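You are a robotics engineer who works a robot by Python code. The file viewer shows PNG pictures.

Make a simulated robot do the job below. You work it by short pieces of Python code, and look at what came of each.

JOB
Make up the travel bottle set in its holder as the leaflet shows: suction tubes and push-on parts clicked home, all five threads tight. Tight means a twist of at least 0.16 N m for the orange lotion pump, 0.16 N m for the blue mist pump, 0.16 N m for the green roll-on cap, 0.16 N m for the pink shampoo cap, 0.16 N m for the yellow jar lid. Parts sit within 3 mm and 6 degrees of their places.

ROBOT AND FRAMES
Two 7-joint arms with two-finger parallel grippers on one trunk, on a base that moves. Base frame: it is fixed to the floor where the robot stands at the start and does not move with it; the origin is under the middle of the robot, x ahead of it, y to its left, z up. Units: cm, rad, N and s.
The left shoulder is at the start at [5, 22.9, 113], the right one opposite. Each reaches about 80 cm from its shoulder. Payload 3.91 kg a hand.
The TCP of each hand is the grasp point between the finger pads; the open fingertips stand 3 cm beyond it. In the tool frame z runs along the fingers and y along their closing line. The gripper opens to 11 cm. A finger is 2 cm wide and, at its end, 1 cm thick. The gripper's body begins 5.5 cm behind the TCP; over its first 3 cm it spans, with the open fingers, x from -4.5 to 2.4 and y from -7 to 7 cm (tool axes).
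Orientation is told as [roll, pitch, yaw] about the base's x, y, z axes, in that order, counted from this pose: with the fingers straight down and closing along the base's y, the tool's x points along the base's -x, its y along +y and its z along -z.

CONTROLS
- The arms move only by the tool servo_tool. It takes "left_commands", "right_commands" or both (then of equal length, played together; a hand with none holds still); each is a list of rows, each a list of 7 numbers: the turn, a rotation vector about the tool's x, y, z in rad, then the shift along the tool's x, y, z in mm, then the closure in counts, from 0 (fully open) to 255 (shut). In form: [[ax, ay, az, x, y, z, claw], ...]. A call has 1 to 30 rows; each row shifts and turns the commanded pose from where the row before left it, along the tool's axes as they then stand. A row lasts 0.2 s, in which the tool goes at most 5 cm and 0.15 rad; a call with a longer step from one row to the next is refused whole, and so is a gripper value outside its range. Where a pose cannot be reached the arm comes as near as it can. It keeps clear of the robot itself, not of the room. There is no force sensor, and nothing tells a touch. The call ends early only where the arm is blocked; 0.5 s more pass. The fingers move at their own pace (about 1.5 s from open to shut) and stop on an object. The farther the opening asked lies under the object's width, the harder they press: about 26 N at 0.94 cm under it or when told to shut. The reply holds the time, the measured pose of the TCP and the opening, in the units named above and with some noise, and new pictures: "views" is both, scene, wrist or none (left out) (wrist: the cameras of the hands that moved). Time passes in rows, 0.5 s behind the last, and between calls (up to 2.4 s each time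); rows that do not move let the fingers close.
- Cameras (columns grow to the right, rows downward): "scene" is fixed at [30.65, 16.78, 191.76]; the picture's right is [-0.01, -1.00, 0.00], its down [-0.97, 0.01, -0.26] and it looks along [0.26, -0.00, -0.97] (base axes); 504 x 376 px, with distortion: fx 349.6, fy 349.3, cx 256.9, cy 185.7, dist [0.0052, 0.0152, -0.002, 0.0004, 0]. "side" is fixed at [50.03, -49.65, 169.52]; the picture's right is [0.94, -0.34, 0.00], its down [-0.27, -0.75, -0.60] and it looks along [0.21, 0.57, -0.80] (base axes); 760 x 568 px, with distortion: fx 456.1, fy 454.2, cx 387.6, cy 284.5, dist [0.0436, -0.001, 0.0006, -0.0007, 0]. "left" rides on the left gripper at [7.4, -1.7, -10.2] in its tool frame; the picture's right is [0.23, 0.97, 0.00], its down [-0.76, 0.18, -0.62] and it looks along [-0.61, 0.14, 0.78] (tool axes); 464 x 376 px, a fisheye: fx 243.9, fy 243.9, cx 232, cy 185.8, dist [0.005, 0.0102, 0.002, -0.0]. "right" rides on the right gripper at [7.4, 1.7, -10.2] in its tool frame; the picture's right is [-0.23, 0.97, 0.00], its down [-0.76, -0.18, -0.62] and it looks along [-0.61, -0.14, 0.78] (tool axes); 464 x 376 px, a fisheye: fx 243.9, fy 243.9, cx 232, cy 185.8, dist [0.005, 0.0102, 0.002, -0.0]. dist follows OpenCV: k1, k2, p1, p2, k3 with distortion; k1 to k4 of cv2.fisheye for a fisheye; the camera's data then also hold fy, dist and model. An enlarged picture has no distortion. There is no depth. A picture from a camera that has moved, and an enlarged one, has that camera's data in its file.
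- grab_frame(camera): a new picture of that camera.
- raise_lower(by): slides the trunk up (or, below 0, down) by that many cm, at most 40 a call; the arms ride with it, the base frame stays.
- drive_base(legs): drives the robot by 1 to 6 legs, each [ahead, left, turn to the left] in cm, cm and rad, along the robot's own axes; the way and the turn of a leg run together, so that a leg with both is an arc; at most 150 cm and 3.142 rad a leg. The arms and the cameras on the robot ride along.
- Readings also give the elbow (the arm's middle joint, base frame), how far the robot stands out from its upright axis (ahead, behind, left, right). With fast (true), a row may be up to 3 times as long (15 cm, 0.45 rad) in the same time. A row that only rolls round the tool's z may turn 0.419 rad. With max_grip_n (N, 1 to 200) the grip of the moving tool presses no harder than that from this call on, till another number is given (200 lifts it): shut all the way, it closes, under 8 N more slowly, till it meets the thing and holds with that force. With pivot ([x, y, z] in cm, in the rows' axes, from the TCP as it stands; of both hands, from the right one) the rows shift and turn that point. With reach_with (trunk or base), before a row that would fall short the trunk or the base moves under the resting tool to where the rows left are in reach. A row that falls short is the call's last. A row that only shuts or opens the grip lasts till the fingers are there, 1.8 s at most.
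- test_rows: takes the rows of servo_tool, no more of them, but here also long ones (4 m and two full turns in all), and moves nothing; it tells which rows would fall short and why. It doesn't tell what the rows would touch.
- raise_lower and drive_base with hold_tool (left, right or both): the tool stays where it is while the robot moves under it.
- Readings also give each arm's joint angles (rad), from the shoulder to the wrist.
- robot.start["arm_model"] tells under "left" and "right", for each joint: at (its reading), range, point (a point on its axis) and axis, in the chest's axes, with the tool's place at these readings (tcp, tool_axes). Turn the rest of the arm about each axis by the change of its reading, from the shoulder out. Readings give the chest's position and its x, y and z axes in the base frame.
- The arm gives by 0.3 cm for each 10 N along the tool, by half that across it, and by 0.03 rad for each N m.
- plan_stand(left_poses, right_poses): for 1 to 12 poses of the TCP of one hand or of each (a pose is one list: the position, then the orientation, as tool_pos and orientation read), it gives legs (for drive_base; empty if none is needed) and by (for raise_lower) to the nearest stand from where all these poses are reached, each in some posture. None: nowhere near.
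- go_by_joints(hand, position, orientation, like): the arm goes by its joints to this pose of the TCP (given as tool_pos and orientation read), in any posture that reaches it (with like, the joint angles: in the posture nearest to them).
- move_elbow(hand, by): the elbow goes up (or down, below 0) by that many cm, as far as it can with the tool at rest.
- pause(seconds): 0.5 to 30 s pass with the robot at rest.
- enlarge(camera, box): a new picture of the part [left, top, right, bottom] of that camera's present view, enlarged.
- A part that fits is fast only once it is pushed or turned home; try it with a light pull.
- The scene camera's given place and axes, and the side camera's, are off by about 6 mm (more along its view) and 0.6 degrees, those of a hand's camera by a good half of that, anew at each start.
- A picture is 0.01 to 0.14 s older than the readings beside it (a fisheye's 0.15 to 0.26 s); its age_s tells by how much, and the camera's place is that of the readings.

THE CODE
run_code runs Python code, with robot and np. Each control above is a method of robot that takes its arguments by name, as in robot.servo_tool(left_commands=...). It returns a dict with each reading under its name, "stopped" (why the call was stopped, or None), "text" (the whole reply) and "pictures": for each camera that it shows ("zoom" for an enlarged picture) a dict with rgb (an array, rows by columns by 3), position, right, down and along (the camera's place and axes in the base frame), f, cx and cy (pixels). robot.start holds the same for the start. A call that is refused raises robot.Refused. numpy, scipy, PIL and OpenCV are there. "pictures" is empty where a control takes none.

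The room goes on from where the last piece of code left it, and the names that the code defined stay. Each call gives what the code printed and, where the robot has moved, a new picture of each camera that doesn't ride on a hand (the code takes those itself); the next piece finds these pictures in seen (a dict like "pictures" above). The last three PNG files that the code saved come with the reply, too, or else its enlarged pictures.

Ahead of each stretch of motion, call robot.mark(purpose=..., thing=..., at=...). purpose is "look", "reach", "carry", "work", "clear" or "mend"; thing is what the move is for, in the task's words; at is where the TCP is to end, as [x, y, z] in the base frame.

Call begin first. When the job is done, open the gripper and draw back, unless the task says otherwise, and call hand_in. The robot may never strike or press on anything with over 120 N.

Request:
begin()

```text
The code runs in /workdir/runs/start0.
time: 0.0
left_tool_pos: [46.15, 28.52, 109.35]
left_orientation: [0.001, 0.001, 0.0]
left_opening: 11.01
left_joint angles: [1.655, 0.906, -1.192, 1.648, -1.477, 2.011, -2.368]
left_elbow: [25.67, 46.03, 115.48]
right_tool_pos: [40.01, -11.47, 109.42]
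right_orientation: [0.0, 0.001, 0.0]
right_opening: 10.99
right_joint angles: [1.623, 0.543, -1.126, 1.848, -1.384, 2.011, -1.785]
right_elbow: [32.49, -37.56, 115.42]
trunk travel left (down, up): [-35.0, 15.3]
robot x, y, heading: [-0.05, 0.16, 0.003]
stands out: [51.0, 29.5, 53.2, 44.1]
chest position: [-0.03, -0.04, 113.04]
chest axes: [[1.0, 0.0, 0.0], [0.0, 1.0, 0.0], [0.0, 0.0, 1.0]]
at 0 s; pictures: scene, side
```

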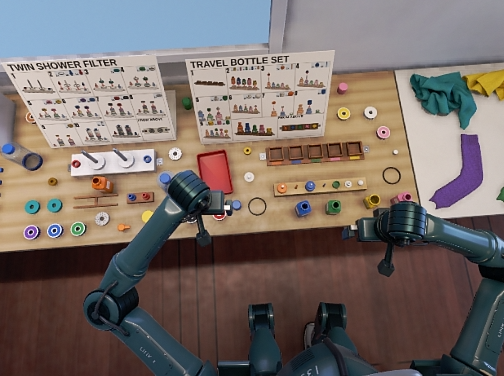

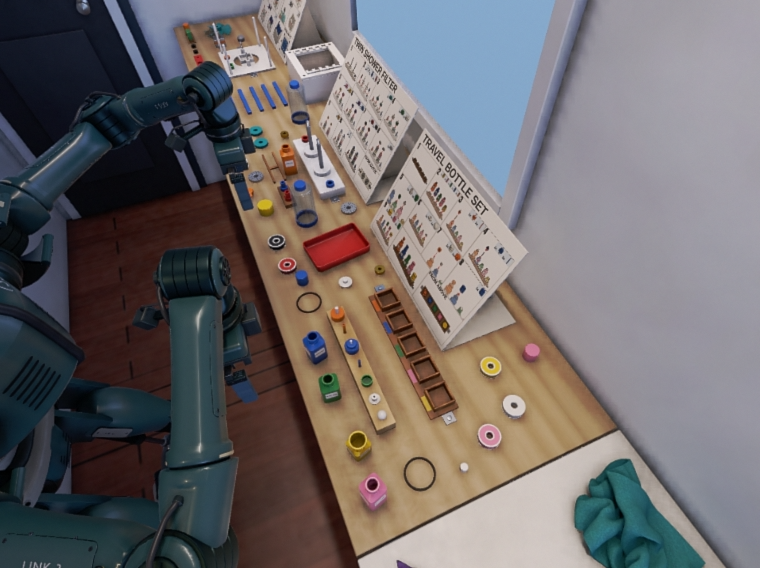

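```python
from PIL import Image
import cv2, json
print(robot.start.keys())
print({k:(v if k!='pictures' else None) for k,v in robot.start.items()})
def save(pic,name,s=1):
    im=Image.fromarray(pic['rgb'])
    if s!=1: im=im.resize((int(im.width*s),int(im.height*s)),Image.LANCZOS)
    im.save(name)
r=robot.enlarge(camera='scene',box=[180,45,340,150])
z=r['pictures']['zoom']; print(z['rgb'].shape,{k:v for k,v in z.items() if k!='rgb'})
save(z,'leaf.png')
```

```text
dict_keys(['stopped', 'text', 'time', 'left_tool_pos', 'left_orientation', 'left_opening', 'left_joint angles', 'left_elbow', 'right_tool_pos', 'right_orientation', 'right_opening', 'right_joint angles', 'right_elbow', 'trunk travel left (down, up)', 'robot x, y, heading', 'stands out', 'chest position', 'chest axes', 'pictures', 'arm_model'])
{'stopped': None, 'text': 'time: 0.0\nleft_tool_pos: [46.15, 28.52, 109.35]\nleft_orientation: [0.001, 0.001, 0.0]\nleft_opening: 11.01\nleft_joint angles: [1.655, 0.906, -1.192, 1.648, -1.477, 2.011, -2.368]\nleft_elbow: [25.67, 46.03, 115.48]\nright_tool_pos: [40.01, -11.47, 109.42]\nright_orientation: [0.0, 0.001, 0.0]\nright_opening: 10.99\nright_joint angles: [1.623, 0.543, -1.126, 1.848, -1.384, 2.011, -1.785]\nright_elbow: [32.49, -37.56, 115.42]\ntrunk travel left (down, up): [-35.0, 15.3]\nrobot x, y, heading: [-0.05, 0.16, 0.003]\nstands out: [51.0, 29.5, 53.2, 44.1]\nchest position: [-0.03, -0.04, 113.04]\nchest axes: [[1.0, 0.0, 0.0], [0.0, 1.0, 0.0], [0.0, 0.0, 1.0]]', 'time': 0.0, 'left_tool_pos': [46.15, 28.52, 109.35], 'left_orientation': [0.001, 0.001, 0.0], 'left_opening': 11.01, 'left_joint angles': [1.655, 0.906, -1.192, 1.648, -1.477, 2.011, -2.368], 'left_elbow': [25.67, 46.03, 115.48], 'right_tool_pos': [40.01, -11.47, 109.42], 'right_orientation':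 [0.0, 0.001, 0.0], 'right_opening': 10.99, 'right_joint angles': [1.623, 0.543, -1.126, 1.848, -1.384, 2.011, -1.785], 'right_elbow': [32.49, -37.56, 115.42], 'trunk travel left (down, up)': [-35.0, 15.3], 'robot x, y, heading': [-0.05, 0.16, 0.003], 'stands out': [51.0, 29.5, 53.2, 44.1], 'chest position': [-0.03, -0.04, 113.04], 'chest axes': [[1.0, 0.0, 0.0], [0.0, 1.0, 0.0], [0.0, 0.0, 1.0]], 'pictures': None, 'arm_model': {'left': {'at': [1.65475, 0.90548, -1.19136, 1.64777, -1.47707, 2.00992, -2.36824], 'range': [[-1.15192, 2.96706], [-0.40143, 2.56563], [-2.56563, 2.56563], [0.03491, 2.51327], [-2.86234, 2.86234], [-2.00713, 2.00713], [-3.00197, 3.00197]], 'point': [[5.0, 16.46, 0.0], [5.0, 22.9, 0.0], [10.72, 30.22, 0.48], [25.46, 46.14, 2.47], [33.02, 41.56, 6.72], [46.23, 28.66, 15.39], [46.23, 28.66, 9.89]], 'axis': [[0.0, -1.0, 0.0], [-0.0838, 0.0, 0.9965], [-0.6151, -0.7868, -0.0518], [0.3683, -0.2286, -0.9012], [-0.6478, 0.6321, -0.4251], [0.6984, 0.7158, 0.0], [0.0, -0.0001, 1.0]], 'slides': [False, False, False, False, False, False, False], 'tcp': [46.23, 28.66, -3.61], 'tool_axes': [[-1.0, -0.0003, 0.0], [-0.0003, 1.0, 0.0001], [0.0, 0.0001, -1.0]]}, 'right': {'at': [1.62333, 0.5435, -1.12521, 1.84761, -1.38422, 2.00992, -1.78547], 'range': [[-1.15192, 2.96706], [-0.40143, 2.56563], [-2.56563, 2.56563], [0.03491, 2.51327], [-2.86234, 2.86234], [-2.00713, 2.00713], [-3.00197, 3.00197]], 'point': [[5.0, -16.46, 0.0], [5.0, -22.9, 0.0], [12.95, -27.71, 0.42], [32.38, -37.39, 2.3], [36.12, -29.47, 6.72], [40.06, -11.43, 15.4], [40.06, -11.43, 9.9]], 'axis': [[0.0, -1.0, 0.0], [0.0526, 0.0, -0.9986], [0.8547, -0.5171, 0.045], [-0.27, -0.3688, 0.8894], [0.1929, 0.8843, 0.4253], [-0.9771, 0.213, 0.0004], [-0.0003, 0.0002, -1.0]], 'slides': [False, False, False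, False, False, False, False], 'tcp': [40.05, -11.43, -3.6], 'tool_axes': [[-1.0, 0.0, 0.0003], [0.0, 1.0, 0.0002], [-0.0003, 0.0002, -1.0]]}}}
(376, 504, 3) {'position': array([ 30.65,  16.78, 191.76]), 'right': array([-0.0121, -0.9999,  0.    ]), 'down': array([-0.9657,  0.0117, -0.2595]), 'along': array([ 0.2595, -0.0031, -0.9657]), 'f': 1102.3, 'cx': 242.2, 'cy': 465.5, 'age_s': 0.031}
at 0 s; pictures: leaf.png
```

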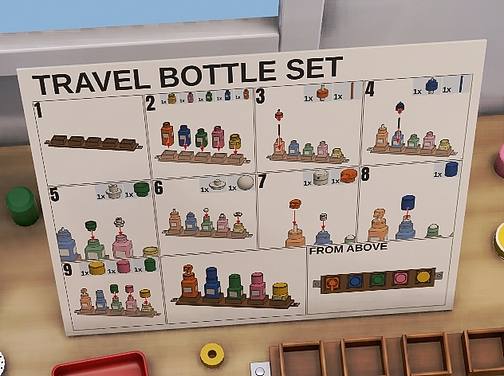

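```python
def zoom(cam,box):
    return robot.enlarge(camera=cam,box=list(box))['pictures']['zoom']
def mosaic(pics,name,cols=2,s=1):
    ims=[p['rgb'] if isinstance(p,dict) else p for p in pics]
    h=max(i.shape[0] for i in ims); w=max(i.shape[1] for i in ims)
    rows=(len(ims)+cols-1)//cols
    M=np.zeros((rows*h,cols*w,3),np.uint8)
    for k,i in enumerate(ims):
        M[(k//cols)*h:(k//cols)*h+i.shape[0],(k%cols)*w:(k%cols)*w+i.shape[1]]=i
    im=Image.fromarray(M)
    if s!=1: im=im.resize((int(im.width*s),int(im.height*s)),Image.LANCZOS)
    im.save(name)
mosaic([zoom('scene',b) for b in [(186,68,266,128),(256,64,336,124)]],'a.png',2,1.8)
mosaic([zoom('scene',b) for b in [(186,95,266,155),(256,90,336,150)]],'b.png',2,1.8)
```

```text
at 0 s; pictures: a.png, b.png
```

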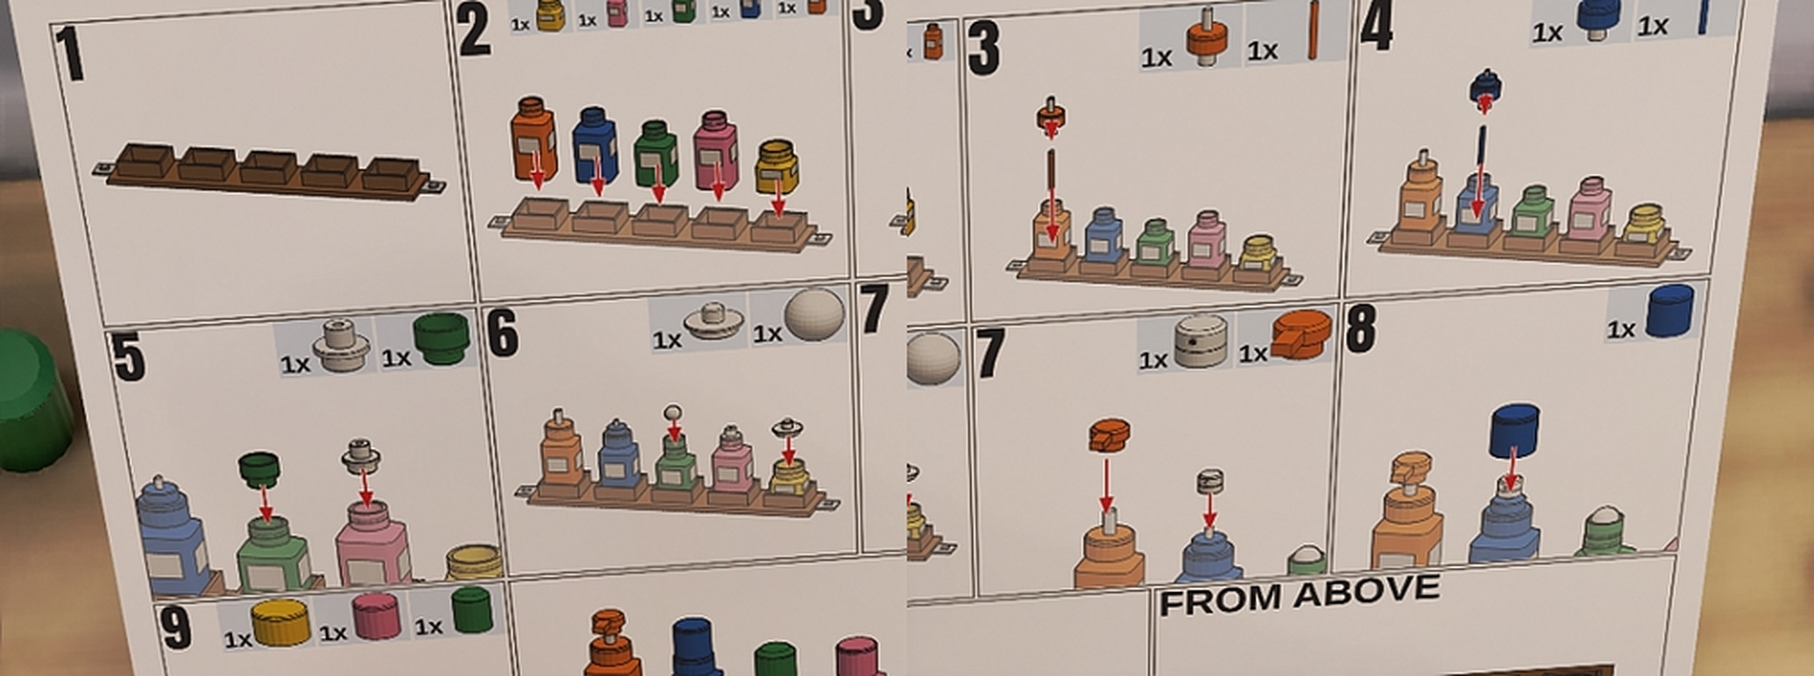

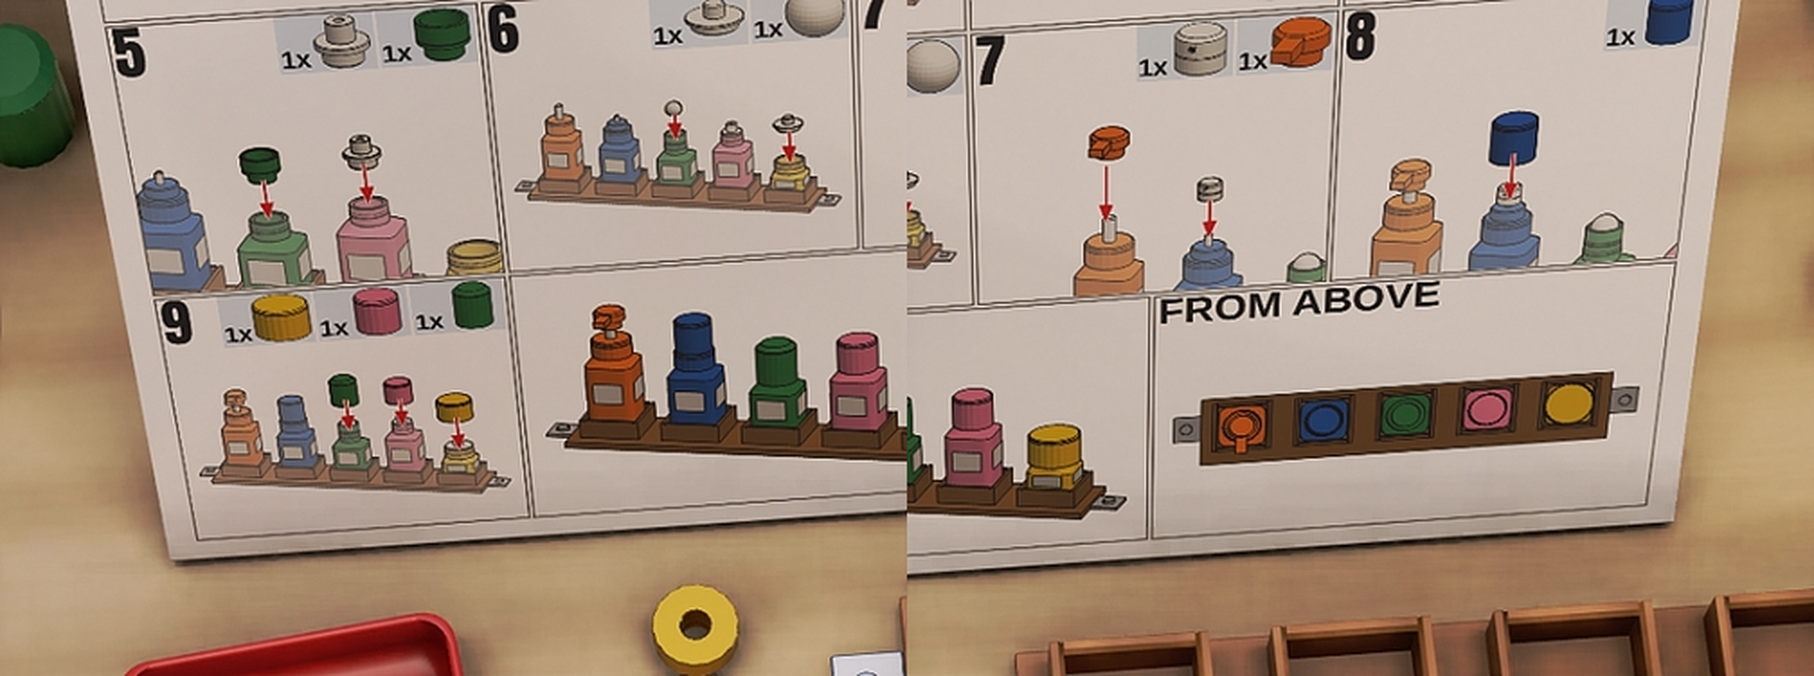

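```python
mosaic([zoom('scene',b) for b in [(255,135,345,202),(330,125,420,192),(260,165,350,232),(335,165,425,232)]],'a.png',2,1.8)
mosaic([zoom('scene',b) for b in [(60,135,150,202),(140,135,230,202),(60,180,150,247),(170,170,260,237)]],'b.png',2,1.8)
mosaic([zoom('scene',b) for b in [(320,70,410,137),(150,70,240,137),(0,150,90,217),(10,185,100,252)]],'c.png',2,1.8)
```

```text
at 0 s; pictures: a.png, b.png, c.png
```

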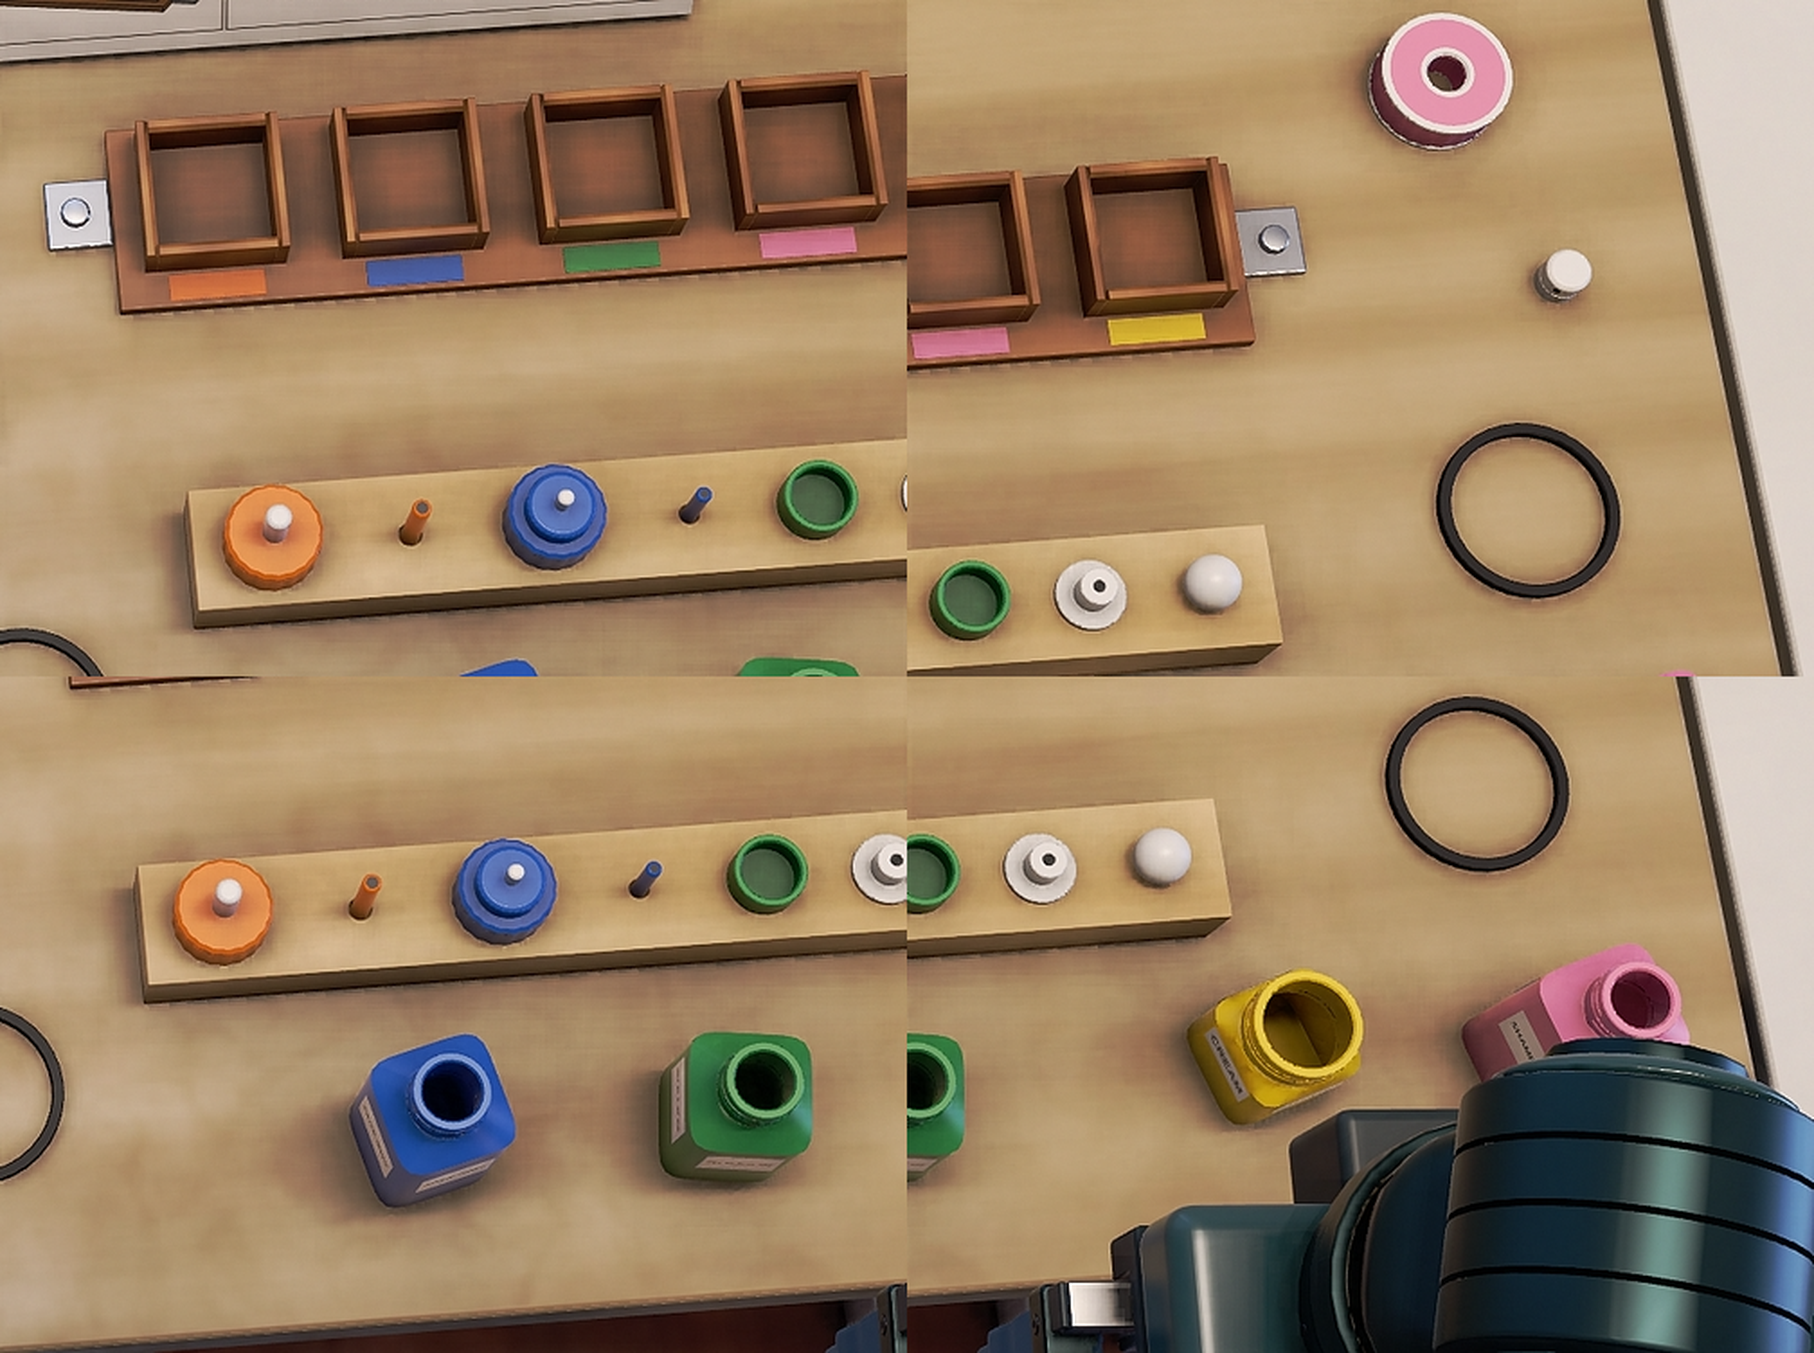

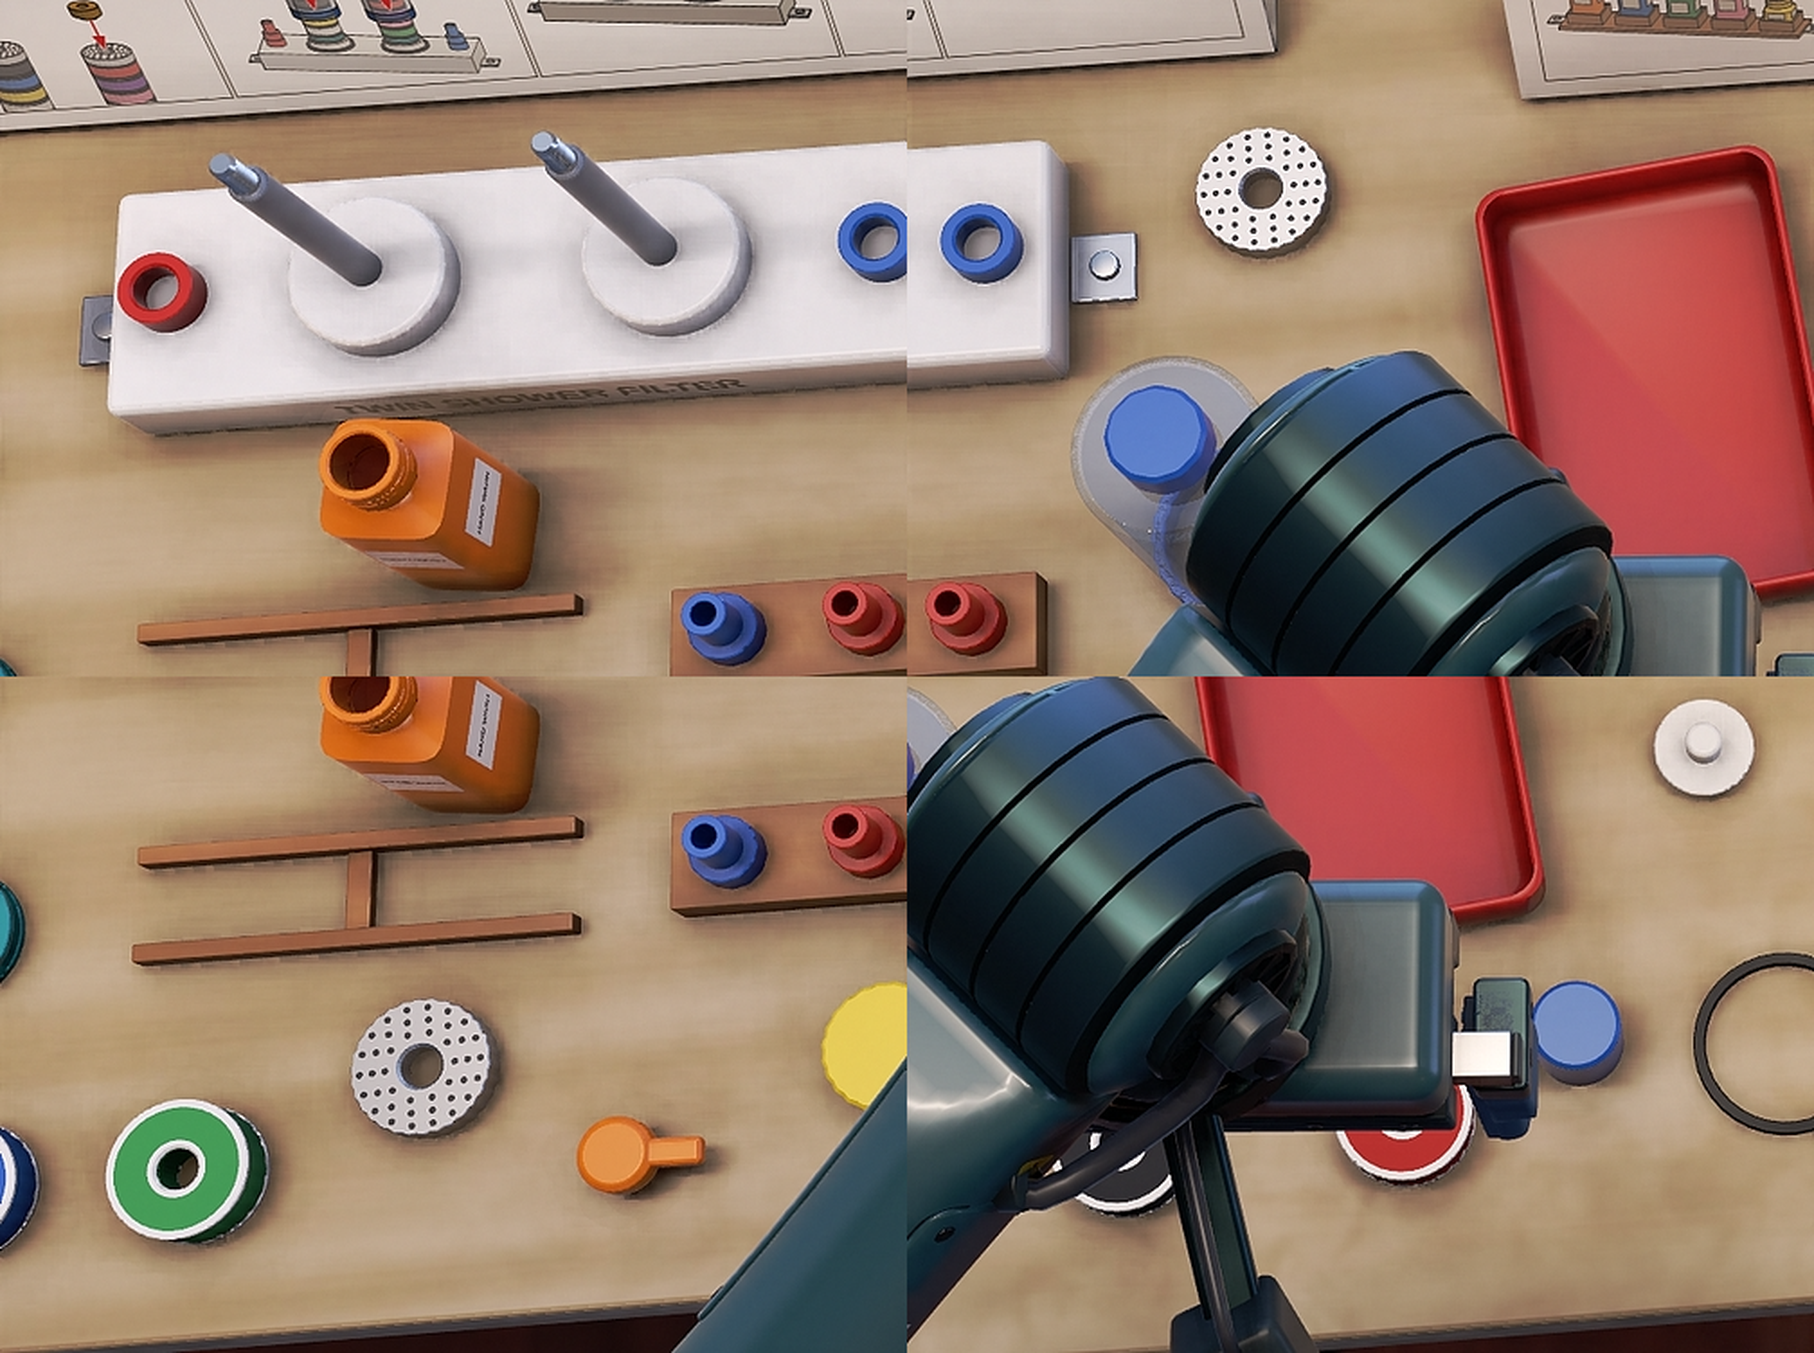

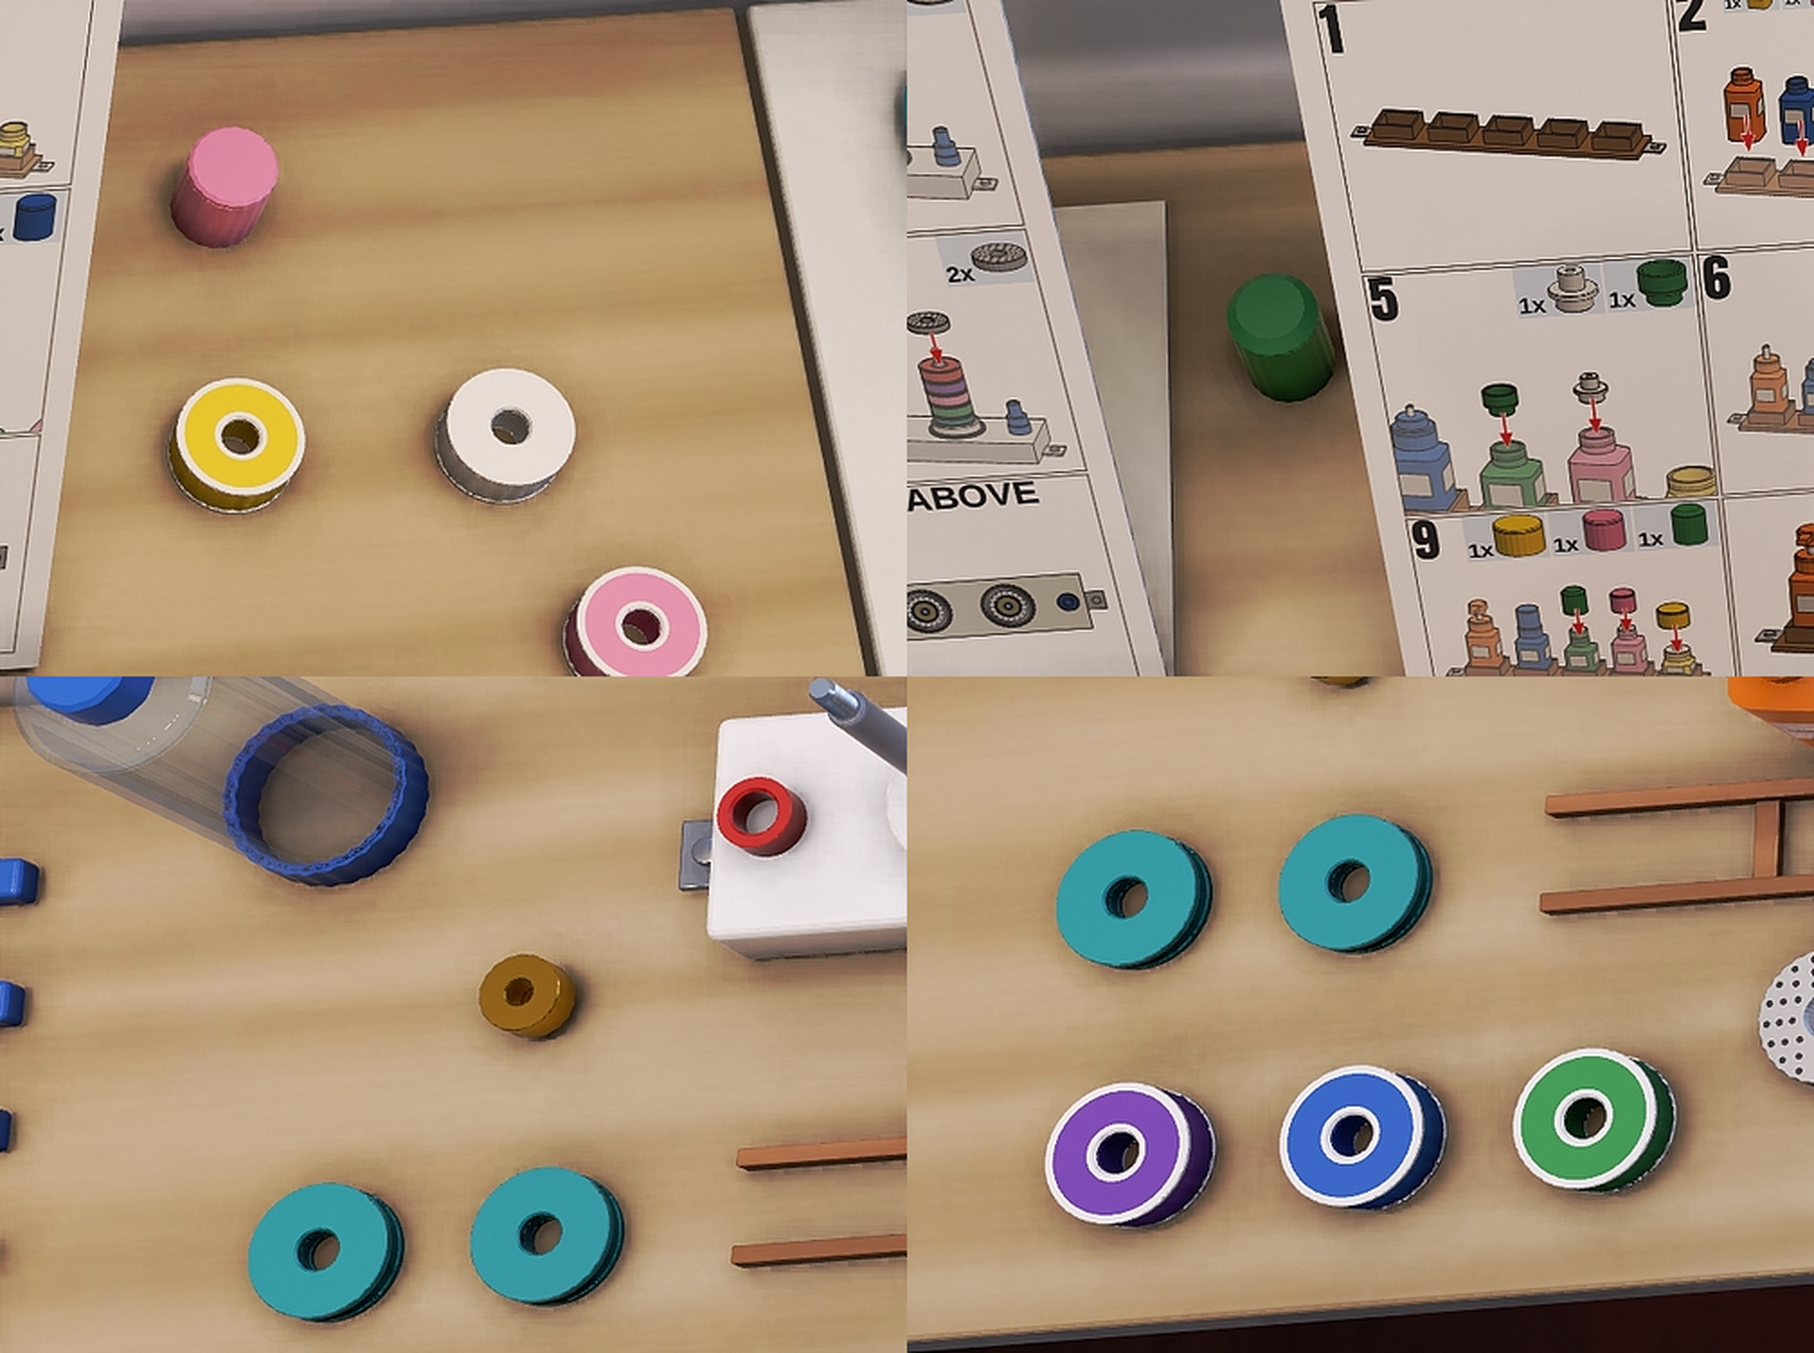

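```python
mosaic([zoom('side',b) for b in [(290,290,410,380),(320,365,440,455),(340,430,480,535),(440,330,580,435)]],'a.png',2,1.2)
mosaic([zoom('side',b) for b in [(230,120,350,210),(240,180,360,270),(260,240,380,330),(355,270,495,375)]],'b.png',2,1.2)
```

```text
at 0 s; pictures: a.png, b.png
```

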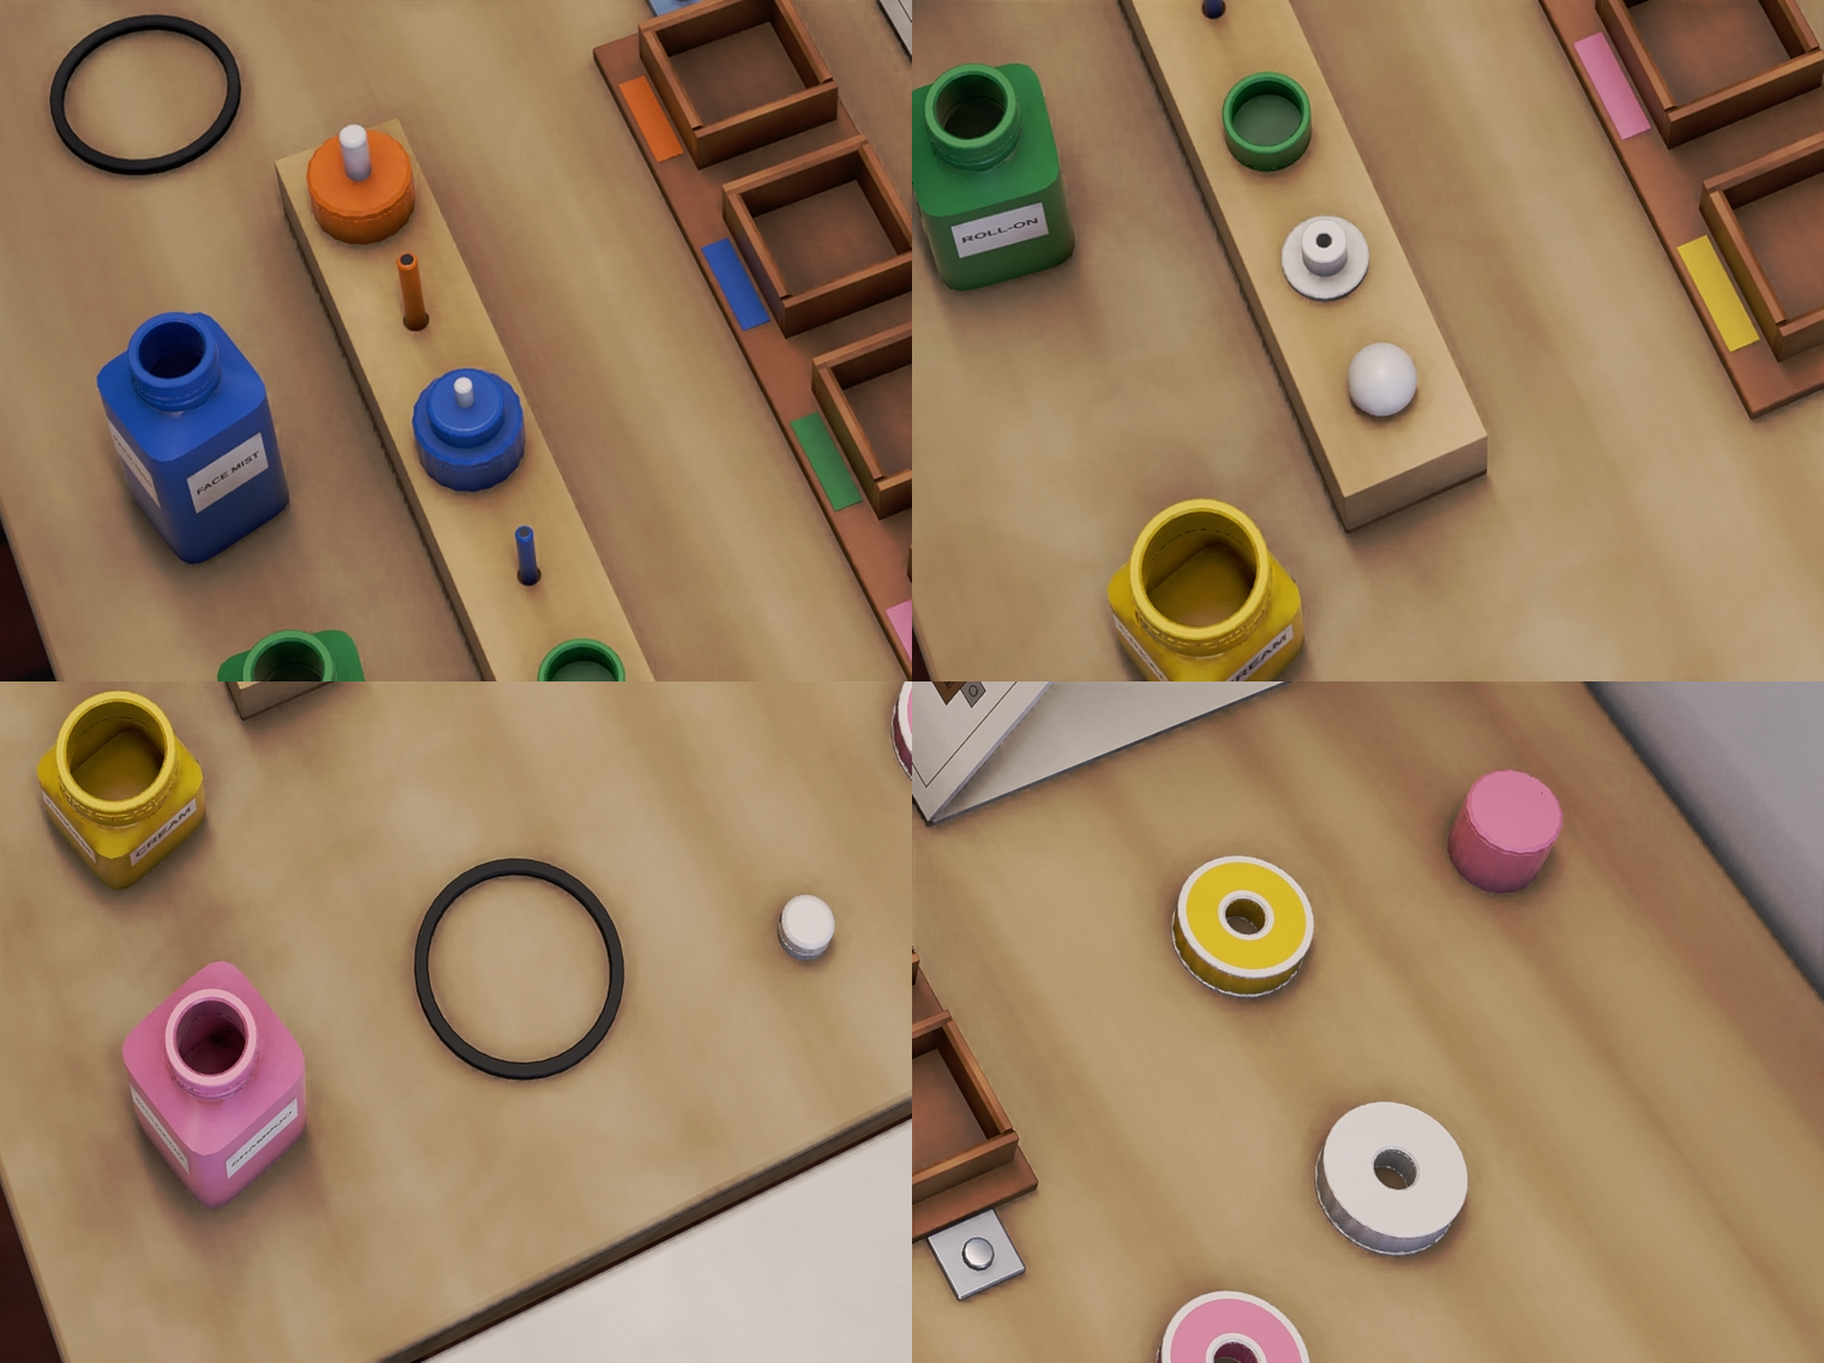

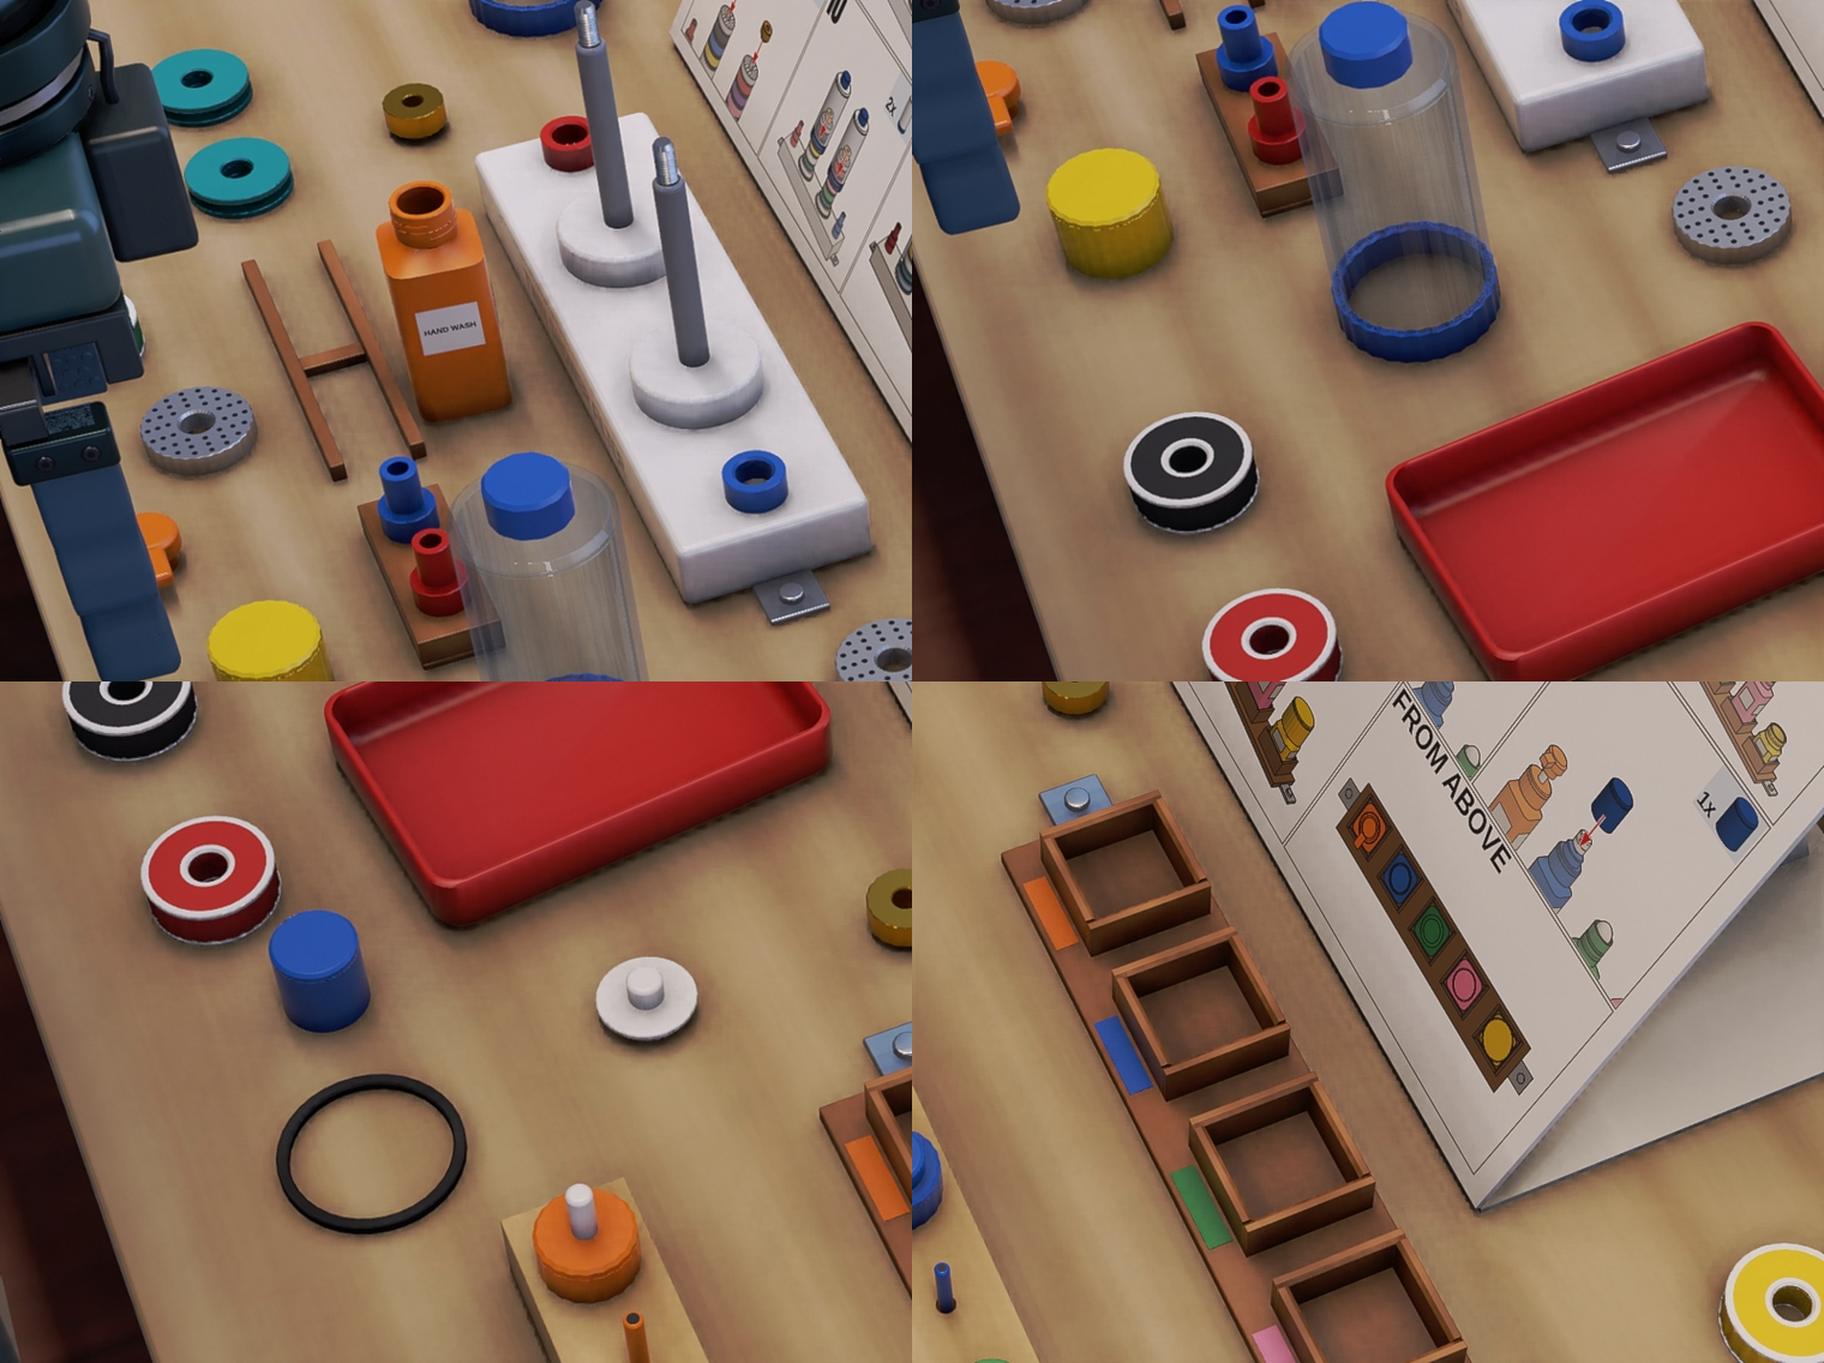

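```python
L=robot.grab_frame(camera='left'); R=robot.grab_frame(camera='right')
print(L.keys()); 
for k,p in list(L['pictures'].items())+list(R['pictures'].items()): print(k,{a:b for a,b in p.items() if a!='rgb'})
mosaic([L['pictures']['left'],R['pictures']['right']],'a.png',2,2)
print({a:b for a,b in robot.start['pictures']['scene'].items() if a!='rgb'})
print({a:b for a,b in robot.start['pictures']['side'].items() if a!='rgb'})
z=zoom('left',(150,100,330,246)); print({a:b for a,b in z.items() if a!='rgb'},z['rgb'].shape)
save(z,'b.png',2)
```

```text
dict_keys(['stopped', 'text', 'taken', 'pictures'])
left {'position': array([ 38.79,  26.9 , 119.6 ]), 'right': array([-0.2267,  0.974 ,  0.0015]), 'down': array([0.7614, 0.1763, 0.6239]), 'along': array([ 0.6074,  0.1426, -0.7815]), 'f': 243.9, 'cx': 232.0, 'cy': 185.8, 'fy': 243.9, 'dist': array([ 0.005 ,  0.0102,  0.002 , -0.    ]), 'model': 'fisheye', 'age_s': 0.191}
right {'position': array([ 32.63,  -9.65, 119.55]), 'right': array([2.280e-01, 9.736e-01, 9.000e-04]), 'down': array([ 0.7614, -0.1789,  0.6231]), 'along': array([ 0.6068, -0.1414, -0.7822]), 'f': 243.9, 'cx': 232.0, 'cy': 185.8, 'fy': 243.9, 'dist': array([ 0.005 ,  0.0102,  0.002 , -0.    ]), 'model': 'fisheye', 'age_s': 0.209}
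{'position': array([ 30.65,  16.78, 191.76]), 'right': array([-0.0121, -0.9999,  0.    ]), 'down': array([-0.9657,  0.0117, -0.2595]), 'along': array([ 0.2595, -0.0031, -0.9657]), 'f': 349.6, 'cx': 256.9, 'cy': 185.7, 'fy': 349.3, 'dist': array([ 0.0052,  0.0152, -0.002 ,  0.0004,  0.    ]), 'model': 'radial', 'age_s': 0.031}
{'position': array([ 50.03, -49.65, 169.52]), 'right': array([ 0.9395, -0.3426,  0.    ]), 'down': array([-0.2735, -0.7499, -0.6024]), 'along': array([ 0.2064,  0.566 , -0.7982]), 'f': 456.1, 'cx': 387.6, 'cy': 284.5, 'fy': 454.2, 'dist': array([ 0.0436, -0.001 ,  0.0006, -0.0007,  0.    ]), 'model': 'radial', 'age_s': 0.051}
{'position': array([ 38.79,  26.9 , 119.6 ]), 'right': array([-0.2267,  0.974 ,  0.0015]), 'down': array([0.7614, 0.1763, 0.6239]), 'along': array([ 0.6074,  0.1426, -0.7815]), 'f': 574.0, 'cx': 209.2, 'cy': 266.8, 'age_s': 0.191} (464, 464, 3)
at 0 s; pictures: a.png, b.png
```

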